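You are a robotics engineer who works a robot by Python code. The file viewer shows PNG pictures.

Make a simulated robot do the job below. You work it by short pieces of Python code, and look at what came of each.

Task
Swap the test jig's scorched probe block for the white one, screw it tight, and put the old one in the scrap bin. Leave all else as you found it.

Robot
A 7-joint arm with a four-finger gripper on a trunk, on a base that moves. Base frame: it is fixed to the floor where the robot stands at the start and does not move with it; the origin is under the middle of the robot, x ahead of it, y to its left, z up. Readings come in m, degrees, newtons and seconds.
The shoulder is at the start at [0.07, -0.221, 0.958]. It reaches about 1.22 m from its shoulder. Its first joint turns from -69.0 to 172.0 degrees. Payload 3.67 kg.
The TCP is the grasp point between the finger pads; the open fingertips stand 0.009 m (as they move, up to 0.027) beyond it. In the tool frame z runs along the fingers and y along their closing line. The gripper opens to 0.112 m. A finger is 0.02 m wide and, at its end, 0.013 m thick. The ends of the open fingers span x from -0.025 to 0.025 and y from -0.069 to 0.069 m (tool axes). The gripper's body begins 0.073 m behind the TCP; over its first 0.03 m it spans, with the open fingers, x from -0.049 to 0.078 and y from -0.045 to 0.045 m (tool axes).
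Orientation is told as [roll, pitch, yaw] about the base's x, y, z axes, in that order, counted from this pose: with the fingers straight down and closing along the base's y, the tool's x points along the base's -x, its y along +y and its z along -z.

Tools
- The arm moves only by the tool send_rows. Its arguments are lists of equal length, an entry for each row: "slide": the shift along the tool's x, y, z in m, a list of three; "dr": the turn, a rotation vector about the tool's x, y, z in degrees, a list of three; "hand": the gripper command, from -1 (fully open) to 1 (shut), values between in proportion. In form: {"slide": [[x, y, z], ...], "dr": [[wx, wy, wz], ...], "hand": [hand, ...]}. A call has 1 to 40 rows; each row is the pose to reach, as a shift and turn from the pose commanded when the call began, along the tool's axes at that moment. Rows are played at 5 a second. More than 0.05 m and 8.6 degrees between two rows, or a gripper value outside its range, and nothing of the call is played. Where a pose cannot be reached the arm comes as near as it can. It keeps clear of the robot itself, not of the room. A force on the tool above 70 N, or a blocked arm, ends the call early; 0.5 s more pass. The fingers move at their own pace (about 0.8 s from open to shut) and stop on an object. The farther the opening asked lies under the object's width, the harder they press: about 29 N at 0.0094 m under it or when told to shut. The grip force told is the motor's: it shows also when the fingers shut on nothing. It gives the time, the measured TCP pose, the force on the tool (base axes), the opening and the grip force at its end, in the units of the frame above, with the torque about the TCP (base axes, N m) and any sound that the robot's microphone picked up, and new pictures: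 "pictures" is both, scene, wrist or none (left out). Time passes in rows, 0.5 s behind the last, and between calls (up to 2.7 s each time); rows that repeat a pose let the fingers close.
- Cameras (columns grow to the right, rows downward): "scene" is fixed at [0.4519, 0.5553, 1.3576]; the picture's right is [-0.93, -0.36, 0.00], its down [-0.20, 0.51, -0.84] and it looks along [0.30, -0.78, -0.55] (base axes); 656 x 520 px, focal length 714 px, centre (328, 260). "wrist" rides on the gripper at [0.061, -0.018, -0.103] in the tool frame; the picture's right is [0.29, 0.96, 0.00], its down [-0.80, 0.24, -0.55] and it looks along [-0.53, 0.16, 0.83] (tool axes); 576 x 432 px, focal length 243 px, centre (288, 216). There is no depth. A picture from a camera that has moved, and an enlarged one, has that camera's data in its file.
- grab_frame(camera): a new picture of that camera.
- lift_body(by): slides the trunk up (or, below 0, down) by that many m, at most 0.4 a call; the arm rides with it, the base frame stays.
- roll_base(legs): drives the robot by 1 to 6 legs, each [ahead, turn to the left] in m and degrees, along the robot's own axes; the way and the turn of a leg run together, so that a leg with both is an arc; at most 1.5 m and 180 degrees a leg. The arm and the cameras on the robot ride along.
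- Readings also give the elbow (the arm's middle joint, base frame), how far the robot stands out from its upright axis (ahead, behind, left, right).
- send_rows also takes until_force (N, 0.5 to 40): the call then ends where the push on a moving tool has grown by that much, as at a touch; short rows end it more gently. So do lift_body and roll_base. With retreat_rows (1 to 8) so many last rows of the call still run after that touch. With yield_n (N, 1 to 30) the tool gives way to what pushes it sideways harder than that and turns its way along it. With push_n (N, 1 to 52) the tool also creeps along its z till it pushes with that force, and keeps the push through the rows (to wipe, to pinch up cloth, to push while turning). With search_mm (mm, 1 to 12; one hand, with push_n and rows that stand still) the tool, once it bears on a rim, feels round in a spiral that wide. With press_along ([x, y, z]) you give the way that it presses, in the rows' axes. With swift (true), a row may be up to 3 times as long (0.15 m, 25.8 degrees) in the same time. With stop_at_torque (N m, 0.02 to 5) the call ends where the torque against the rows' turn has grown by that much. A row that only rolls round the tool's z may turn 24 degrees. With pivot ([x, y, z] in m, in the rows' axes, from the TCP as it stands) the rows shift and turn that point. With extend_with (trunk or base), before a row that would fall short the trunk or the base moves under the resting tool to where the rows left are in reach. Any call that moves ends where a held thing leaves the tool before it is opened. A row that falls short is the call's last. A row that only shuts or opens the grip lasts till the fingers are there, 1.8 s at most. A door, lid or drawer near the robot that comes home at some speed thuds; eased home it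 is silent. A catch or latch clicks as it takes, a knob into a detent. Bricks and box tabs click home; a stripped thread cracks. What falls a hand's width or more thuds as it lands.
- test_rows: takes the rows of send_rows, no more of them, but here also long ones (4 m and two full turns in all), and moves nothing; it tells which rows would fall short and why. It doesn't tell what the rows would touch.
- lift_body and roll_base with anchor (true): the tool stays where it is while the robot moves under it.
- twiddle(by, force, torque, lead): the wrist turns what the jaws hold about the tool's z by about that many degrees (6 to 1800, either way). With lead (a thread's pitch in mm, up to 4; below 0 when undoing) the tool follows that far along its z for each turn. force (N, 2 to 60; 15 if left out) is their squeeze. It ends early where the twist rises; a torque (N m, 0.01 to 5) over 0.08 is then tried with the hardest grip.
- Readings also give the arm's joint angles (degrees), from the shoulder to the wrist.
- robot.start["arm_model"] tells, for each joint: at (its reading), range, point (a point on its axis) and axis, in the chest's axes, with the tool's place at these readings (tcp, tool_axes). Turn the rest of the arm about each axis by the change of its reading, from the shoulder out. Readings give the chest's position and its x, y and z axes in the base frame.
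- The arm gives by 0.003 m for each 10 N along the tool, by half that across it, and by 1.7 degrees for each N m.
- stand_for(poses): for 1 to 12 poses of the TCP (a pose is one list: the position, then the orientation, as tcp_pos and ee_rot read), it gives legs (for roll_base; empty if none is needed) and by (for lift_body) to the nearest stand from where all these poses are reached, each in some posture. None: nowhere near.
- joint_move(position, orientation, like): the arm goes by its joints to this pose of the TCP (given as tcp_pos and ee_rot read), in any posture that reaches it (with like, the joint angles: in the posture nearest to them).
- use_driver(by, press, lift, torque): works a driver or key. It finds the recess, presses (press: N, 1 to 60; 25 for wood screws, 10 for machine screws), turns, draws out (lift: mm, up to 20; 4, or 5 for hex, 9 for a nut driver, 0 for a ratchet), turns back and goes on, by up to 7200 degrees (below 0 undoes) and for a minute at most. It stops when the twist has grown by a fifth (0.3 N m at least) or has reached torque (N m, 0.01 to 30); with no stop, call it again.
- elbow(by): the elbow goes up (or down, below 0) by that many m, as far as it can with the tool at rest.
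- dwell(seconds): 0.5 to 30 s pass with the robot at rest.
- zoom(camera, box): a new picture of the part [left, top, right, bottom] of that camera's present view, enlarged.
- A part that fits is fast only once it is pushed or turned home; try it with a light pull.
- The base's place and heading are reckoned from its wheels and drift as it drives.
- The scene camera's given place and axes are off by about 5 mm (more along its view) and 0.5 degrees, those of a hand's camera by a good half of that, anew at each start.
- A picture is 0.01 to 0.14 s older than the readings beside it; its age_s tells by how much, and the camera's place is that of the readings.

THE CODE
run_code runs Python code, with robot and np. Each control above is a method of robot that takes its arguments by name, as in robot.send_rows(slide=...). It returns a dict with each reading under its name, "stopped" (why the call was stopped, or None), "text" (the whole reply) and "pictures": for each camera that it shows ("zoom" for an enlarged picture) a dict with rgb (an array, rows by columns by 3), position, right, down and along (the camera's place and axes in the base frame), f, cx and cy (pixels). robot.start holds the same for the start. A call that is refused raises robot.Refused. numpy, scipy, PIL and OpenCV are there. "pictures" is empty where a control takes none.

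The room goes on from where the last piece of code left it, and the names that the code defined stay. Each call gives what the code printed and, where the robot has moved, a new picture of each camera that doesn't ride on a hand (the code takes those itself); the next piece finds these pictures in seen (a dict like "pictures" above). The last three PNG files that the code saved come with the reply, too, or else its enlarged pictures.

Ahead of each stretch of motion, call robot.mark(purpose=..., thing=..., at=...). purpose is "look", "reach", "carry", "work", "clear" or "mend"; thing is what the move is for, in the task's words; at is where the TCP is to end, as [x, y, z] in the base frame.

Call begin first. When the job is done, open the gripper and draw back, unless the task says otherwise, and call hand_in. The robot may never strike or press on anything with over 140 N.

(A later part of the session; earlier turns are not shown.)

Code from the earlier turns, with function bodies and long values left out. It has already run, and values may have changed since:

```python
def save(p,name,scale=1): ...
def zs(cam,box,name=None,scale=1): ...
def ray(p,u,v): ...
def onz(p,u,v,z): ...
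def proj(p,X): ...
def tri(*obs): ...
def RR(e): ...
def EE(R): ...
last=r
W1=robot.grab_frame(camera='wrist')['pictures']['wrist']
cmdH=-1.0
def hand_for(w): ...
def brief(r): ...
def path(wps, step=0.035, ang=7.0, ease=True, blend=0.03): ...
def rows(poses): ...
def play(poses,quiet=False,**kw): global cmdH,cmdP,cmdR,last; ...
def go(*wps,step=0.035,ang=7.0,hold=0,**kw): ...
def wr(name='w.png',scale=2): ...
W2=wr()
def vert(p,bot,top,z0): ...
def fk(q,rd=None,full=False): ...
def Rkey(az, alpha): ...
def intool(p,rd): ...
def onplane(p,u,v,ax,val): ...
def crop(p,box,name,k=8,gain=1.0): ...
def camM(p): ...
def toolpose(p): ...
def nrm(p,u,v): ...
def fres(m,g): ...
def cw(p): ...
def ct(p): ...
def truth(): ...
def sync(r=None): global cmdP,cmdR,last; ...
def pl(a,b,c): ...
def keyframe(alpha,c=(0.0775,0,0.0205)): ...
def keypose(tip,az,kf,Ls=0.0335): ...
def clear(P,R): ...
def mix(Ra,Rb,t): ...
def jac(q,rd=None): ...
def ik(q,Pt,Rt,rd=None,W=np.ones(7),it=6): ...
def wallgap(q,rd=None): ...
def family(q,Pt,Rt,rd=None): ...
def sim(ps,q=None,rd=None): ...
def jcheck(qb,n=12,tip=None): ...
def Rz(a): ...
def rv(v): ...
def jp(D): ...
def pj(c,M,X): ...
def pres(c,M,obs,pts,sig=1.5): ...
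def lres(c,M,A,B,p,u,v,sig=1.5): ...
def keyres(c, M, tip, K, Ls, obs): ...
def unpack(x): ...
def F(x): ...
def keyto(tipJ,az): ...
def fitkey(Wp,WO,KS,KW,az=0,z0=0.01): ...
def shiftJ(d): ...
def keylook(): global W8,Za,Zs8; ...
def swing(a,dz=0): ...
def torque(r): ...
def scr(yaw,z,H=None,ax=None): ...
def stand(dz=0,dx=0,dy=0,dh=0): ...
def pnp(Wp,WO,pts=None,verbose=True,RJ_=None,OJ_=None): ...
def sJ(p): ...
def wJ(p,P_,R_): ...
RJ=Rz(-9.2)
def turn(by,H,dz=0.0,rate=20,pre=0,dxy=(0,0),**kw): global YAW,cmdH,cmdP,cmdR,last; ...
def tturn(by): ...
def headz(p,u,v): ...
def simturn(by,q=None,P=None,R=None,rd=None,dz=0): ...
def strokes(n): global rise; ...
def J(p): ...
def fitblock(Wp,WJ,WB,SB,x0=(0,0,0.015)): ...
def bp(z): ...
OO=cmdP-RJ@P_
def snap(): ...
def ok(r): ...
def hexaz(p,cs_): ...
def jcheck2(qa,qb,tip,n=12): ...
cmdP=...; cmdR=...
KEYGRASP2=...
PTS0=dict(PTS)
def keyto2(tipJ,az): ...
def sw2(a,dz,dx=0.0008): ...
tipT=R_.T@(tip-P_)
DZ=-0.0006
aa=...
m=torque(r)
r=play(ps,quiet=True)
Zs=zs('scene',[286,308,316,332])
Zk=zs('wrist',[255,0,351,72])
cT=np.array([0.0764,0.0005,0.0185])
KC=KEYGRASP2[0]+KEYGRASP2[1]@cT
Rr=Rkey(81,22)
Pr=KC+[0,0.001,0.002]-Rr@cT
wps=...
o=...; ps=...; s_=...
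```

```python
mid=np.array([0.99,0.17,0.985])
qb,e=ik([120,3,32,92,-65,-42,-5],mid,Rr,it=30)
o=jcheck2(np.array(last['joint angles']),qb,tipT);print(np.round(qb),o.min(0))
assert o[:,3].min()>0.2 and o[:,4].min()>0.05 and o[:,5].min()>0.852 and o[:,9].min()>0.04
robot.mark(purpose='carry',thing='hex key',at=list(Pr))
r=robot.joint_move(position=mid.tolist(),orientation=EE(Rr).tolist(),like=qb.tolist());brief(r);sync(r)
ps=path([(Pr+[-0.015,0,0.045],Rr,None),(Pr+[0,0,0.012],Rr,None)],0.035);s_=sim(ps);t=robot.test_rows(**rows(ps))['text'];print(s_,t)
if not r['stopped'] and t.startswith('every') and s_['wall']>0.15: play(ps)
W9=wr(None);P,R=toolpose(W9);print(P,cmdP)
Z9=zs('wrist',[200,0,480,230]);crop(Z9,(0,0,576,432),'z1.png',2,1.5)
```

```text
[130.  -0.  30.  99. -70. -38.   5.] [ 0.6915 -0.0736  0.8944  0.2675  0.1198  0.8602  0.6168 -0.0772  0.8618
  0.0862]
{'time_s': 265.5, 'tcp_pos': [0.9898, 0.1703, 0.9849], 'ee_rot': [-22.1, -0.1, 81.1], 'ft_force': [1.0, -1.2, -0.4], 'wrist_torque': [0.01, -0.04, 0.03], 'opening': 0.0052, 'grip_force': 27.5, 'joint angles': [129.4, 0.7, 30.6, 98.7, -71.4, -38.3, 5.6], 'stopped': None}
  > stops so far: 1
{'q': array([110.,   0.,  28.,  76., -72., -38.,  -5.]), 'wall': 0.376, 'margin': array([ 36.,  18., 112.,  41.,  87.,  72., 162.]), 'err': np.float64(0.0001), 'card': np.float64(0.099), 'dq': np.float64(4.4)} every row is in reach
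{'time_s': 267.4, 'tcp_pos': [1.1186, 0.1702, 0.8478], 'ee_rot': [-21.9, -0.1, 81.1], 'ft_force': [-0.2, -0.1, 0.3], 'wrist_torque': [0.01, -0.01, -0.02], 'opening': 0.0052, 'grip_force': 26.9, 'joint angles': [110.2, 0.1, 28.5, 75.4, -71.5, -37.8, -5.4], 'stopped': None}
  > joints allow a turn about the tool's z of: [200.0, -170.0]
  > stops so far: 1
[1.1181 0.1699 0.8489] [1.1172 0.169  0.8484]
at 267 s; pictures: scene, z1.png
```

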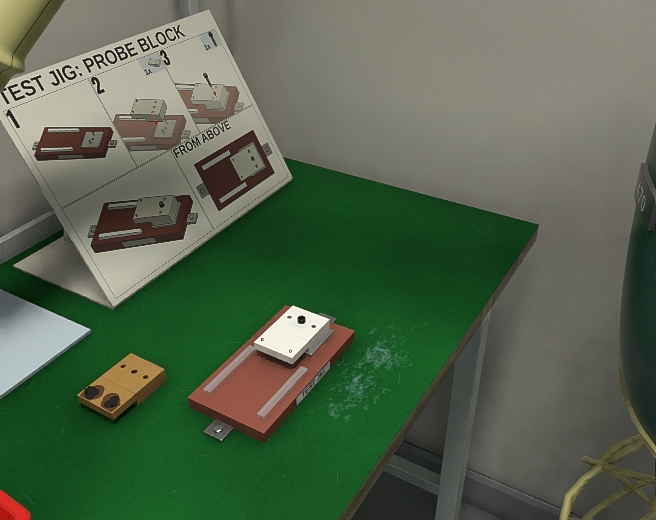

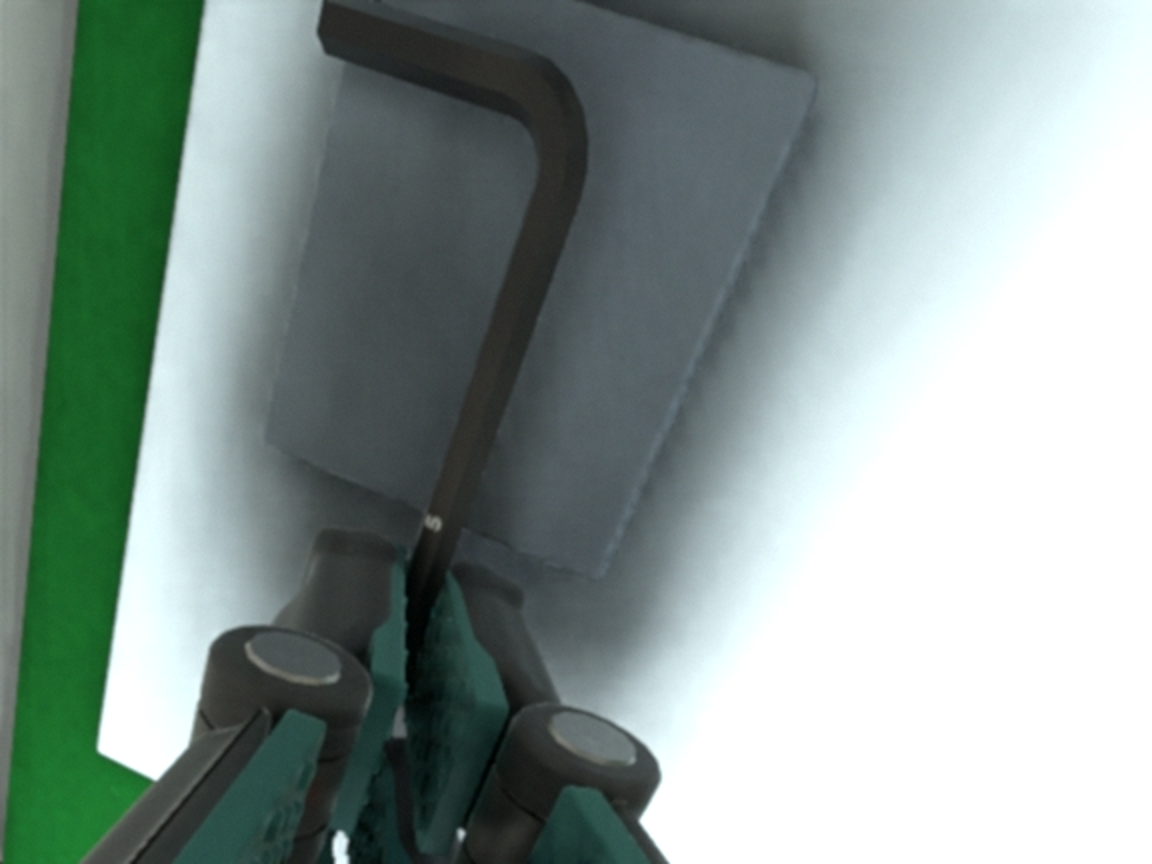

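```python
print([R.T@(onz(cw(Z9),u/2,v/2,0.8125)-P) for u,v in [(263,440),(600,580)]])
r=go((cmdP+[0,0.001,-0.008],None,None),(cmdP+[0,0.001,-0.022],None,None),step=0.003,until_force=2.5)
print(cmdP)
assert r['stopped'] and cmdP[2]<0.839
robot.mark(purpose='clear',thing='hex key',at=list(cmdP+[-0.02,0,0.05]))
play([(cmdP+[0,0,0.0013],cmdR,hand_for(0.013))]*2,quiet=True)
go((cmdP-cmdR[:,2]*0.012+[0,0,0.002],None,None),(cmdP+[-0.025,0,0.05],None,hand_for(0.022)),step=0.02,quiet=True)
W10=wr('z1.png',1.5)
PO=OO+RJ@[0,0.008,0.012];RO_=RR([0,0,81])
robot.mark(purpose='reach',thing='scorched probe block',at=list(PO))
ps=path([(PO+[0.03,0.008,0.055],RO_,hand_for(0.068)),(PO+[0,0,0.03],None,None)],0.035);s_=sim(ps);t=robot.test_rows(**rows(ps))['text'];print(s_,t)
assert t.startswith('every') and s_['wall']>0.15 and s_['card']>0.03
play(ps)
W21=wr();Za=zs('wrist',[170,30,470,290],'z2.png',2)
```

```text
[array([ 0.0272, -0.0261,  0.0496]), array([0.0273, 0.0268, 0.0284])]
{'time_s': 269.5, 'tcp_pos': [1.1183, 0.1723, 0.8358], 'ee_rot': [-22.1, 0.2, 81.1], 'ft_force': [-0.1, 0.3, -0.9], 'wrist_torque': [0.02, -0.01, -0.02], 'opening': 0.0052, 'grip_force': 26.5, 'joint angles': [109.4, -0.7, 27.8, 74.7, -71.6, -37.3, -5.0], 'stopped': "stopped in row 8: the force on the tool changed by as much as was asked; the commanded pose now lies on the row's line, as far along as the tool got"}
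  > joints allow a turn about the tool's z of: [200.0, -170.0]
  > stops so far: 1
  > stopped in row 8: the force on the tool changed by as much as was asked; the commanded pose now lies on the row's line, as far along as the tool got
[1.1187 0.1718 0.8361]
{'q': array([120.,  11.,  32., 108., -65., -37.,  -3.]), 'wall': 0.29, 'margin': array([ 45.,  19., 108.,  31.,  88.,  69., 160.]), 'err': np.float64(0.0002), 'card': np.float64(0.095), 'dq': np.float64(3.8)} every row is in reach
{'time_s': 273.7, 'tcp_pos': [0.8658, 0.1008, 0.8594], 'ee_rot': [-0.2, -0.2, 81.2], 'ft_force': [-1.2, -0.2, 0.0], 'wrist_torque': [0.04, -0.01, 0.0], 'opening': 0.0681, 'grip_force': 0.0, 'joint angles': [120.4, 10.9, 31.7, 108.4, -64.8, -36.1, -2.7], 'stopped': None}
  > joints allow a turn about the tool's z of: [210.0, -170.0]
  > stops so far: 1
at 274 s; pictures: scene, z1.png, w.png, z2.png
```

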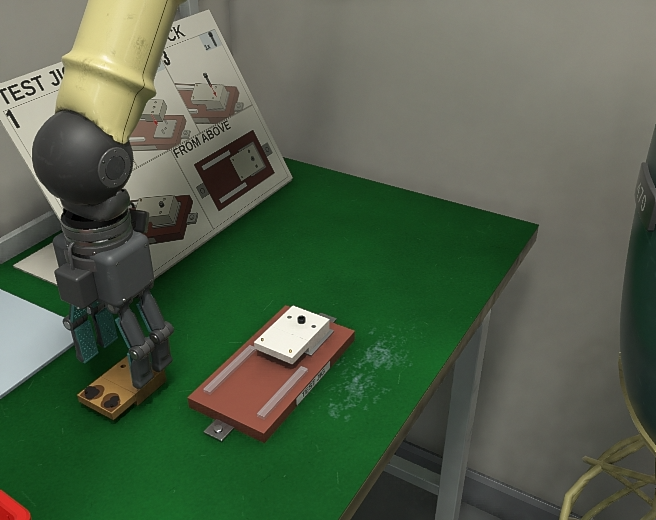

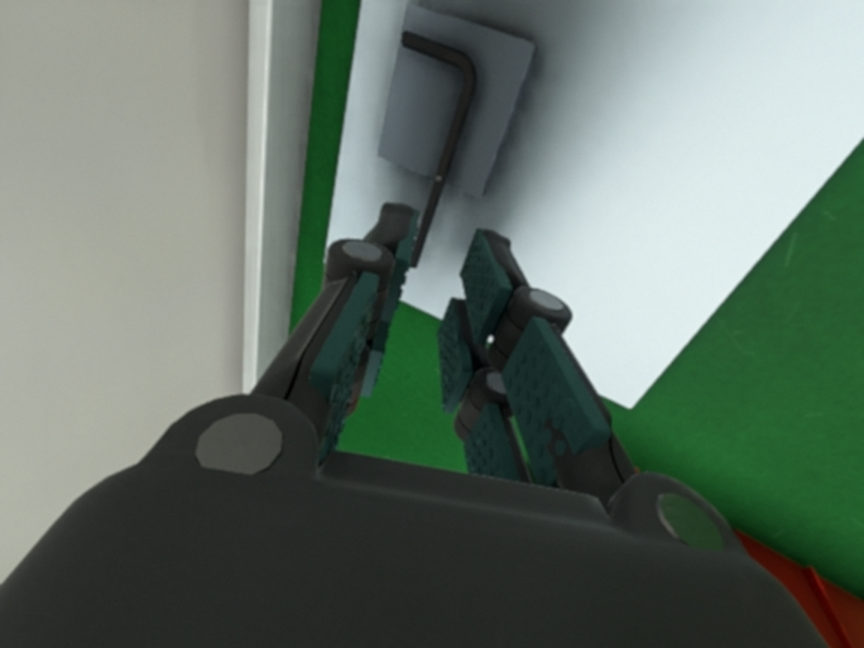

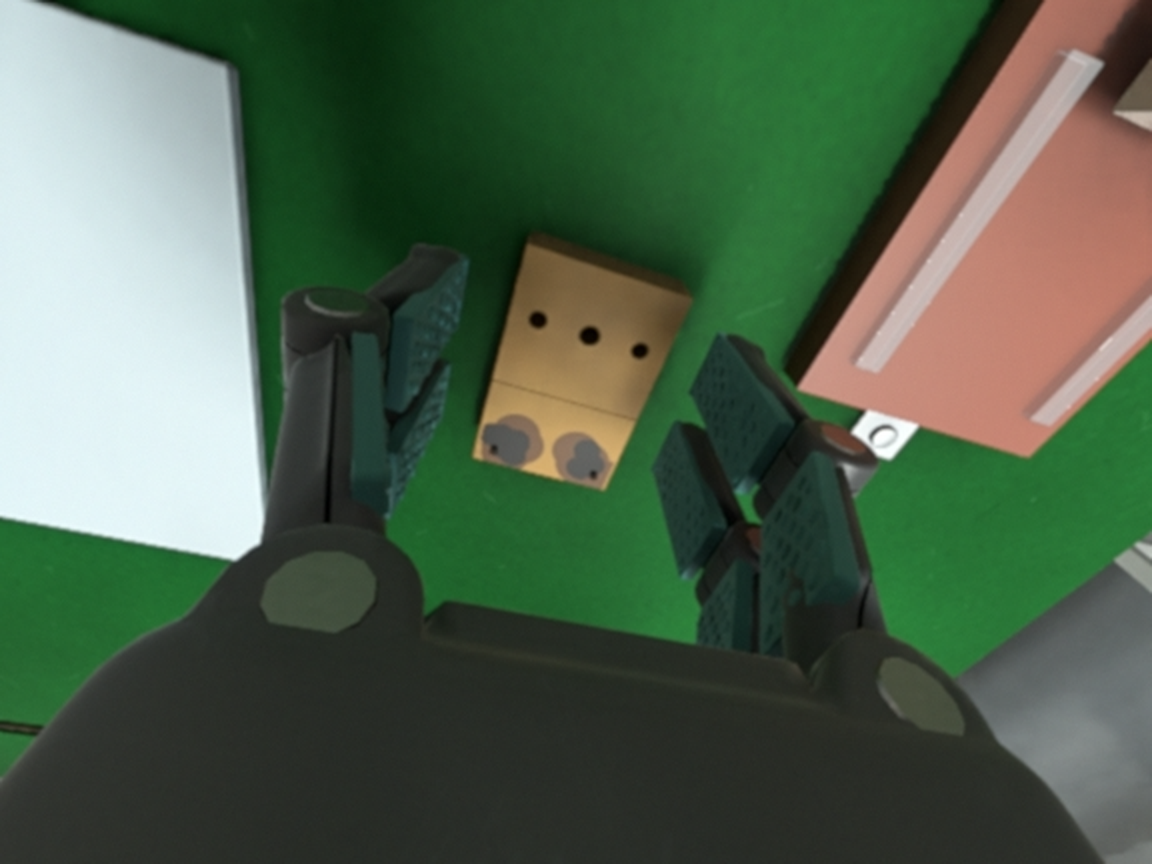

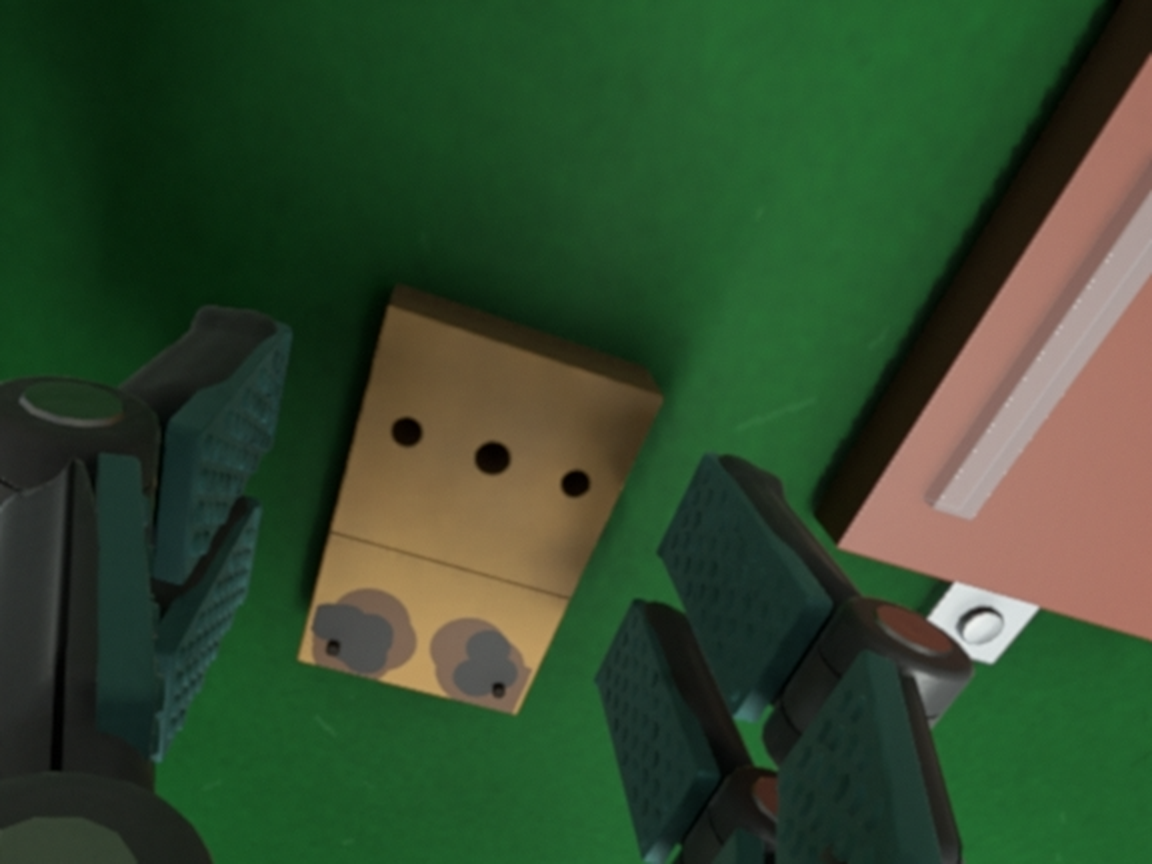

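```python
P_,R_=pnp(W21,[(Za,'Bfb',387,303),(Za,'Bnb',664,399),(Za,'Hf',406.5,432),(Za,'Hm',492.5,458),(Za,'Hn',575.5,483),(Za,'Bfs',329,532),(Za,'Bns',569,599),(Za,'Bff',297,660),(Za,'Bnf',516,716)],pts=PTS0,OJ_=OO)
a,b=cw(W1),cw(W2)
for nm,p,q in [('in nr',(516,473),(945,32)),('in nl',(628,541),(1085,170)),('floor fl',(503,597),(780,303)),('floor fr',(427,556),(706,262))]:
    X,e=tri((a,p[0]/2,p[1]/2),(b,q[0]/2,q[1]/2));print(nm,X,e)
    if nm=='in nl': zr=X[2]
print([onz(b,u/2,v/2,zr) for u,v in [(945,32),(1085,170),(787,355),(672,295)]])
print([onz(b,u/2,v/2,0.805) for u,v in [(1030,123),(780,303),(706,262)]])
```

```text
cost 2.0 shift [0.0041 0.0003 0.0012] [ 0.0512 -0.0464  0.9745] tool in J [0.0037 0.0061 0.0427] [-0.2151 -0.1055 91.3262]
in nr [0.8174 0.3231 0.856 ] [0.001029461629347879, 0.0010294616293477553]
in nl [0.8403 0.4309 0.8575] [0.00019155254345472523, 0.0001915525434549009]
floor fl [1.0146 0.387  0.8051] [0.0013283989497155028, 0.0013283989497153482]
floor fr [0.9856 0.3007 0.8153] [0.0048365825860674245, 0.004836582586067346]
[array([0.8165, 0.3212, 0.8575]), array([0.8402, 0.4307, 0.8575]), array([1.0161, 0.3893, 0.8575]), array([0.9926, 0.2798, 0.8575])]
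[array([0.847 , 0.4271, 0.805 ]), array([1.0135, 0.3857, 0.805 ]), array([0.9978, 0.3093, 0.805 ])]
at 274 s; pictures: none, as the robot has not moved
```

```python
ROa=cmdR@R_.T;OOa=cmdP-ROa@P_
Rg=ROa@RR([0,0,90]);Pg=OOa+ROa@[0,0.010,0.013]
go((Pg+[0,0,0.016],Rg,None),(Pg,Rg,hand_for(0.063)),step=0.012,quiet=True)
r=play([(cmdP,cmdR,hand_for(0.035))]*2)
assert abs(r['opening']-0.0518)<0.002
RB=RR([0,0,77]);PB=np.array([0.917,0.355,0.835])+RB[:,0]*0.009
robot.mark(purpose='carry',thing='scorched probe block to the scrap bin',at=list(PB))
ps=path([(cmdP+[0,0.005,0.035],None,None),(cmdP+[0.01,0.06,0.085],None,None),(PB+[0,-0.015,0.085],RB,None),(PB+[0,0,0.068],RB,None)],0.035);s_=sim(ps);t=robot.test_rows(**rows(ps+[(PB,RB,cmdH)]))['text'];print(s_,t)
assert t.startswith('every') and s_['wall']>0.15
play(ps)
W22=wr()
```

```text
{'time_s': 276.0, 'tcp_pos': [0.8623, 0.1048, 0.8283], 'ee_rot': [0.3, -0.1, 79.6], 'ft_force': [1.0, 0.9, 0.6], 'wrist_torque': [0.03, -0.04, 0.01], 'opening': 0.0521, 'grip_force': 28.9, 'joint angles': [118.1, 8.9, 30.2, 107.2, -65.2, -33.7, -0.3], 'stopped': None}
  > mean force: [0.34, 0.3, 1.0]
  > joints allow a turn about the tool's z of: [210.0, -180.0]
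  > stops so far: 1
{'q': array([113.,  -6.,  44.,  80., -51., -53.,  -4.]), 'wall': 0.309, 'margin': array([ 43.,  12.,  98.,  31.,  95.,  57., 163.]), 'err': np.float64(0.0001), 'card': np.float64(0.128), 'dq': np.float64(4.9)} every row is in reach
{'time_s': 278.6, 'tcp_pos': [0.9134, 0.3431, 0.9029], 'ee_rot': [0.2, -0.4, 77.2], 'ft_force': [-0.5, -0.4, -0.9], 'wrist_torque': [-0.01, 0.02, -0.03], 'opening': 0.0521, 'grip_force': 28.6, 'joint angles': [112.6, -5.5, 44.6, 80.2, -51.5, -52.2, -4.1], 'stopped': None}
  > joints allow a turn about the tool's z of: [120.0, -170.0]
  > stops so far: 1
at 279 s; pictures: scene, w.png
```

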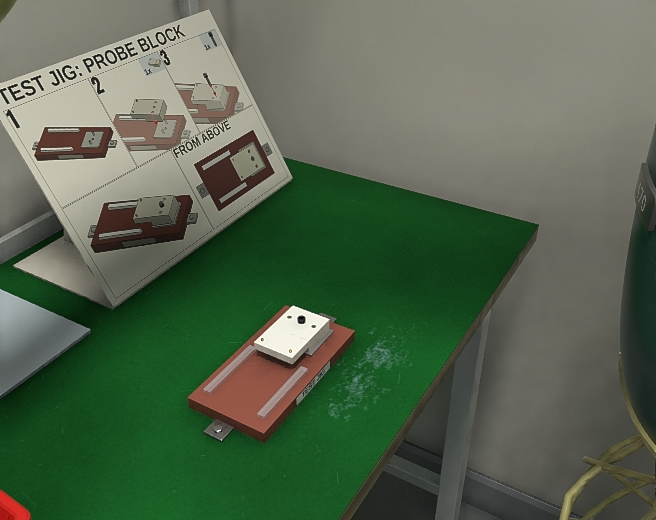

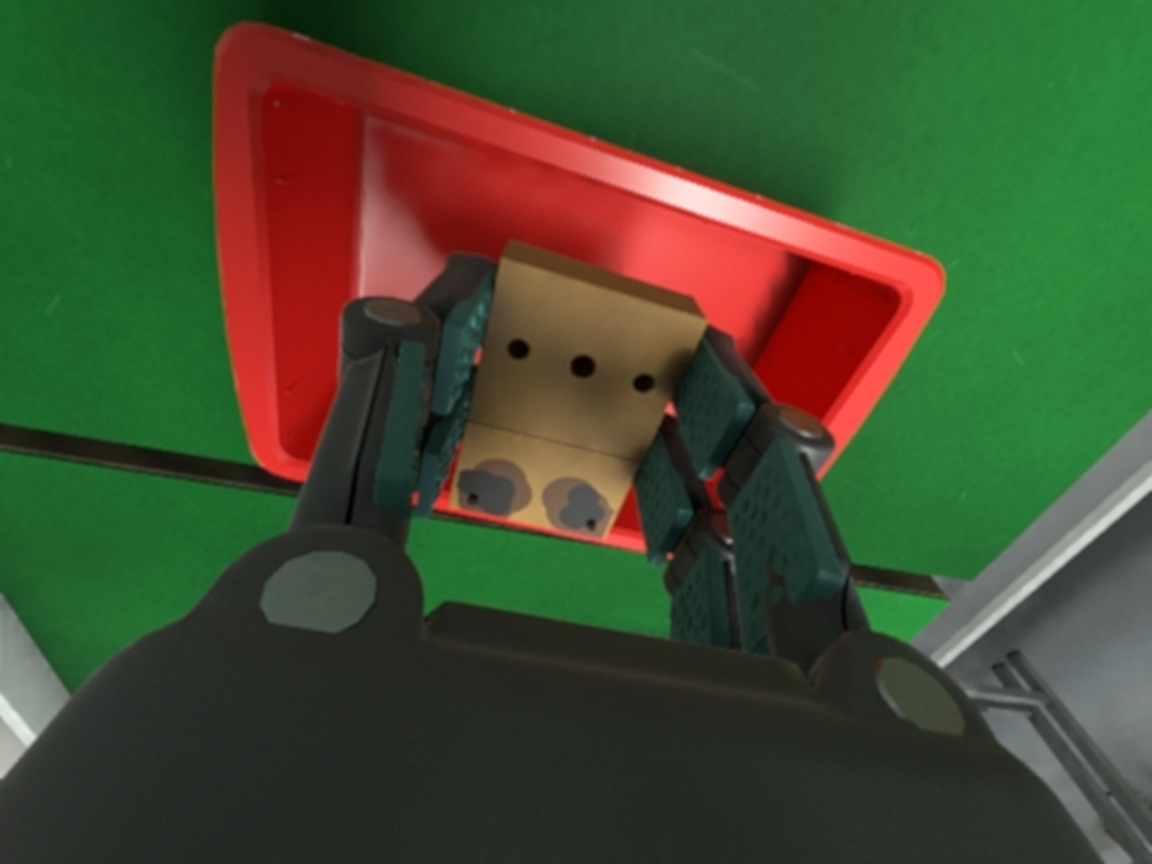

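```python
P,R=toolpose(W22);c=cw(W22)
e=[R.T@(onz(c,u/2,v/2,0.856)-P) for u,v in [(266,84),(902,290),(280,455),(622,529)]];print(e)
dx=(e[0][0]+e[1][0]+e[2][0]+e[3][0])/4+0.009;print(dx)
assert abs(dx)<0.012
P0=cmdP+cmdR[:,0]*dx
go((P0-[0,0,0.012],None,None),(P0-[0,0,0.055],None,None),step=0.012,quiet=True)
r=go((P0-[0,0,0.078],None,None),step=0.004,until_force=3)
print(cmdP)
if r['stopped'] and cmdP[2]<0.842:
    robot.mark(purpose='clear',thing='scorched probe block',at=list(cmdP+[-0.02,-0.02,0.15]))
    play([(cmdP,cmdR,hand_for(0.072))],quiet=True)
    ps=path([(cmdP+[0,0,0.075],None,None),(cmdP+[-0.02,-0.02,0.15],None,-1)],0.03);print(sim(ps))
    play(ps)
W23=wr()
zs('scene',[180,285,370,445],'z1.png',2)
```

```text
[array([ 0.0447, -0.093 ,  0.0476]), array([0.0463, 0.0933, 0.0478]), array([-0.0761, -0.0941,  0.0482]), array([-0.0761,  0.0448,  0.0483])]
-0.006316630751087614
{'time_s': 282.3, 'tcp_pos': [0.9152, 0.3522, 0.8319], 'ee_rot': [0.2, -0.4, 77.2], 'ft_force': [0.7, 0.2, -1.6], 'wrist_torque': [-0.04, 0.0, 0.0], 'opening': 0.0521, 'grip_force': 28.7, 'joint angles': [107.2, -8.0, 41.9, 76.6, -53.1, -49.1, -3.9], 'stopped': "stopped in row 7: the force on the tool changed by as much as was asked; the commanded pose now lies on the row's line, as far along as the tool got"}
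  > joints allow a turn about the tool's z of: [110.0, -170.0]
  > stops so far: 1
  > stopped in row 7: the force on the tool changed by as much as was asked; the commanded pose now lies on the row's line, as far along as the tool got
[0.9155 0.3511 0.8335]
{'q': array([119.,  -3.,  47.,  85., -49., -55.,  -4.]), 'wall': 0.425, 'margin': array([ 46.,  10.,  95.,  54., 106.,  55., 163.]), 'err': np.float64(0.0001), 'card': np.float64(0.287), 'dq': np.float64(2.3)}
{'time_s': 285.0, 'tcp_pos': [0.8966, 0.3309, 0.9814], 'ee_rot': [0.3, -0.3, 77.1], 'ft_force': [-0.5, 0.0, -0.2], 'wrist_torque': [-0.02, 0.01, 0.01], 'opening': 0.1116, 'grip_force': 0.0, 'joint angles': [119.2, -2.7, 47.2, 85.2, -48.9, -55.1, -3.9], 'stopped': None}
  > joints allow a turn about the tool's z of: [120.0, -180.0]
  > stops so far: 1
at 285 s; pictures: scene, w.png, z1.png
```

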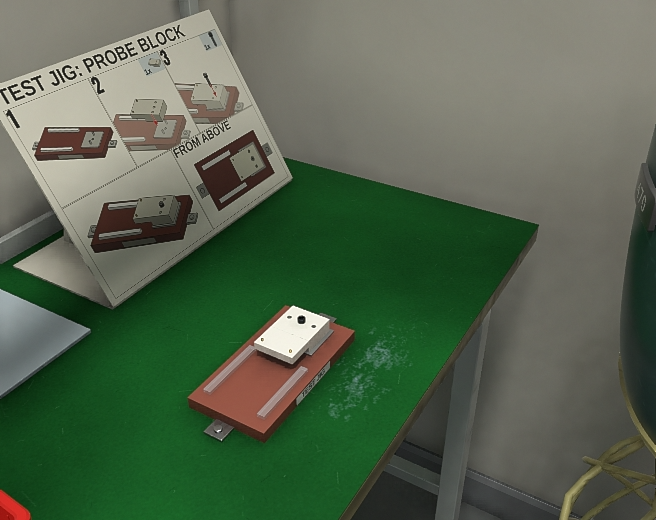

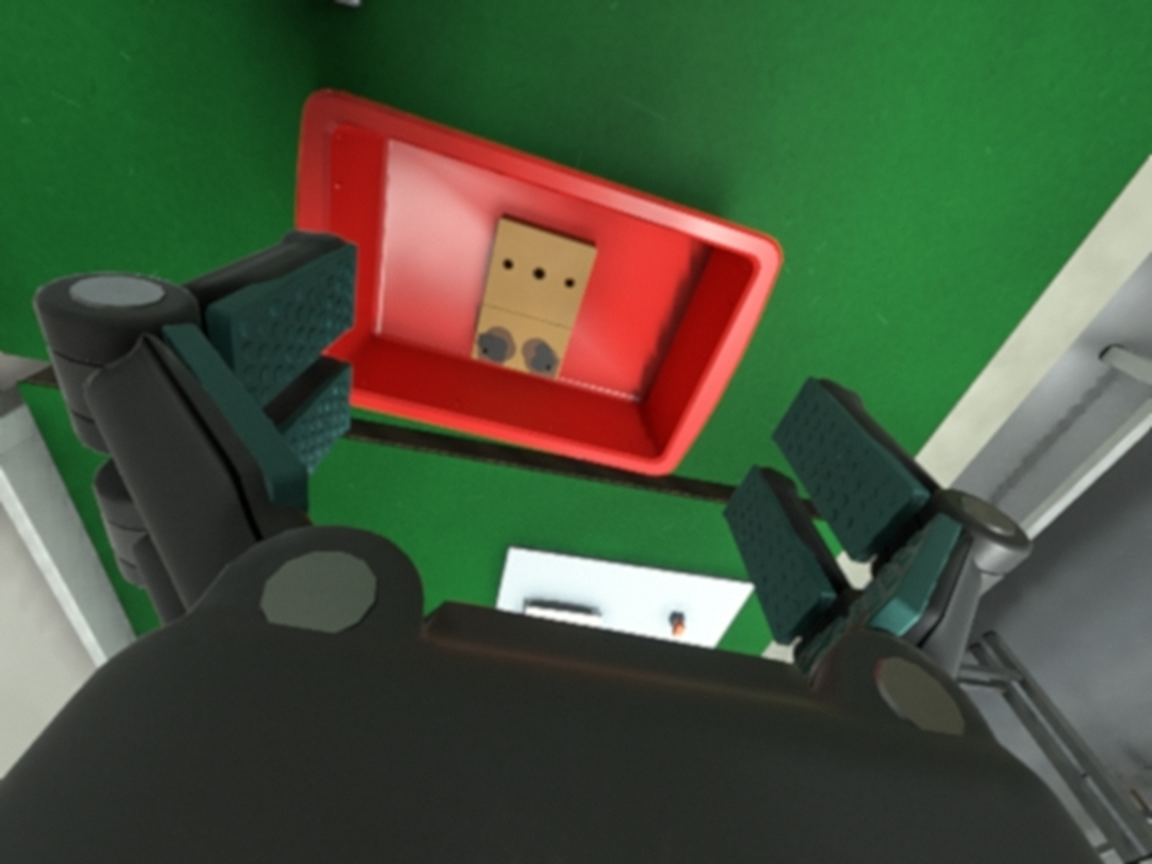

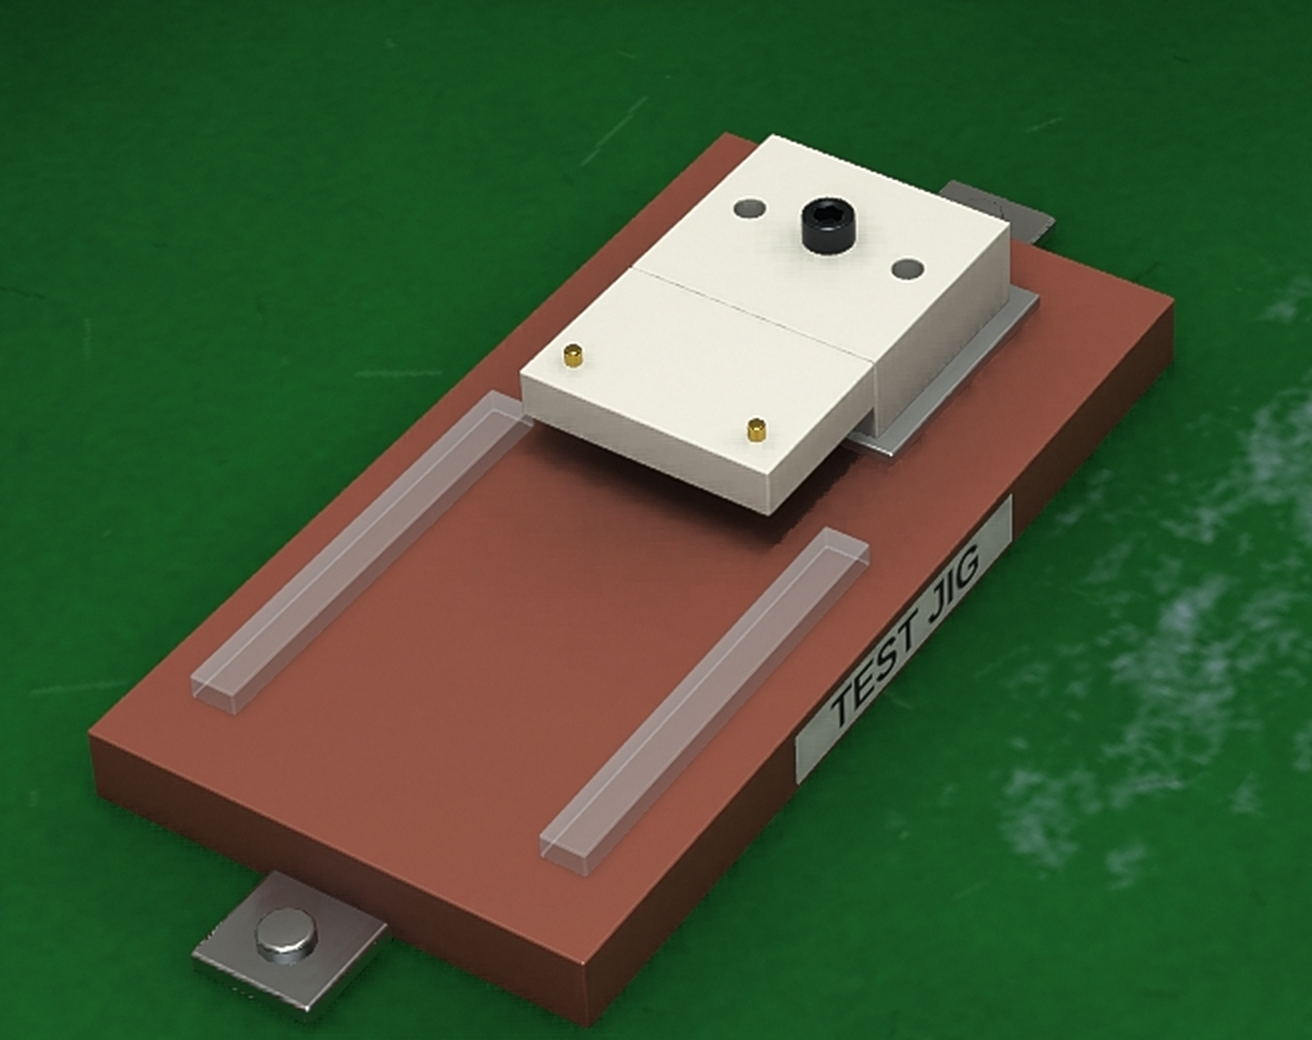

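Request:
hand_in()

```text
Handed in.
```

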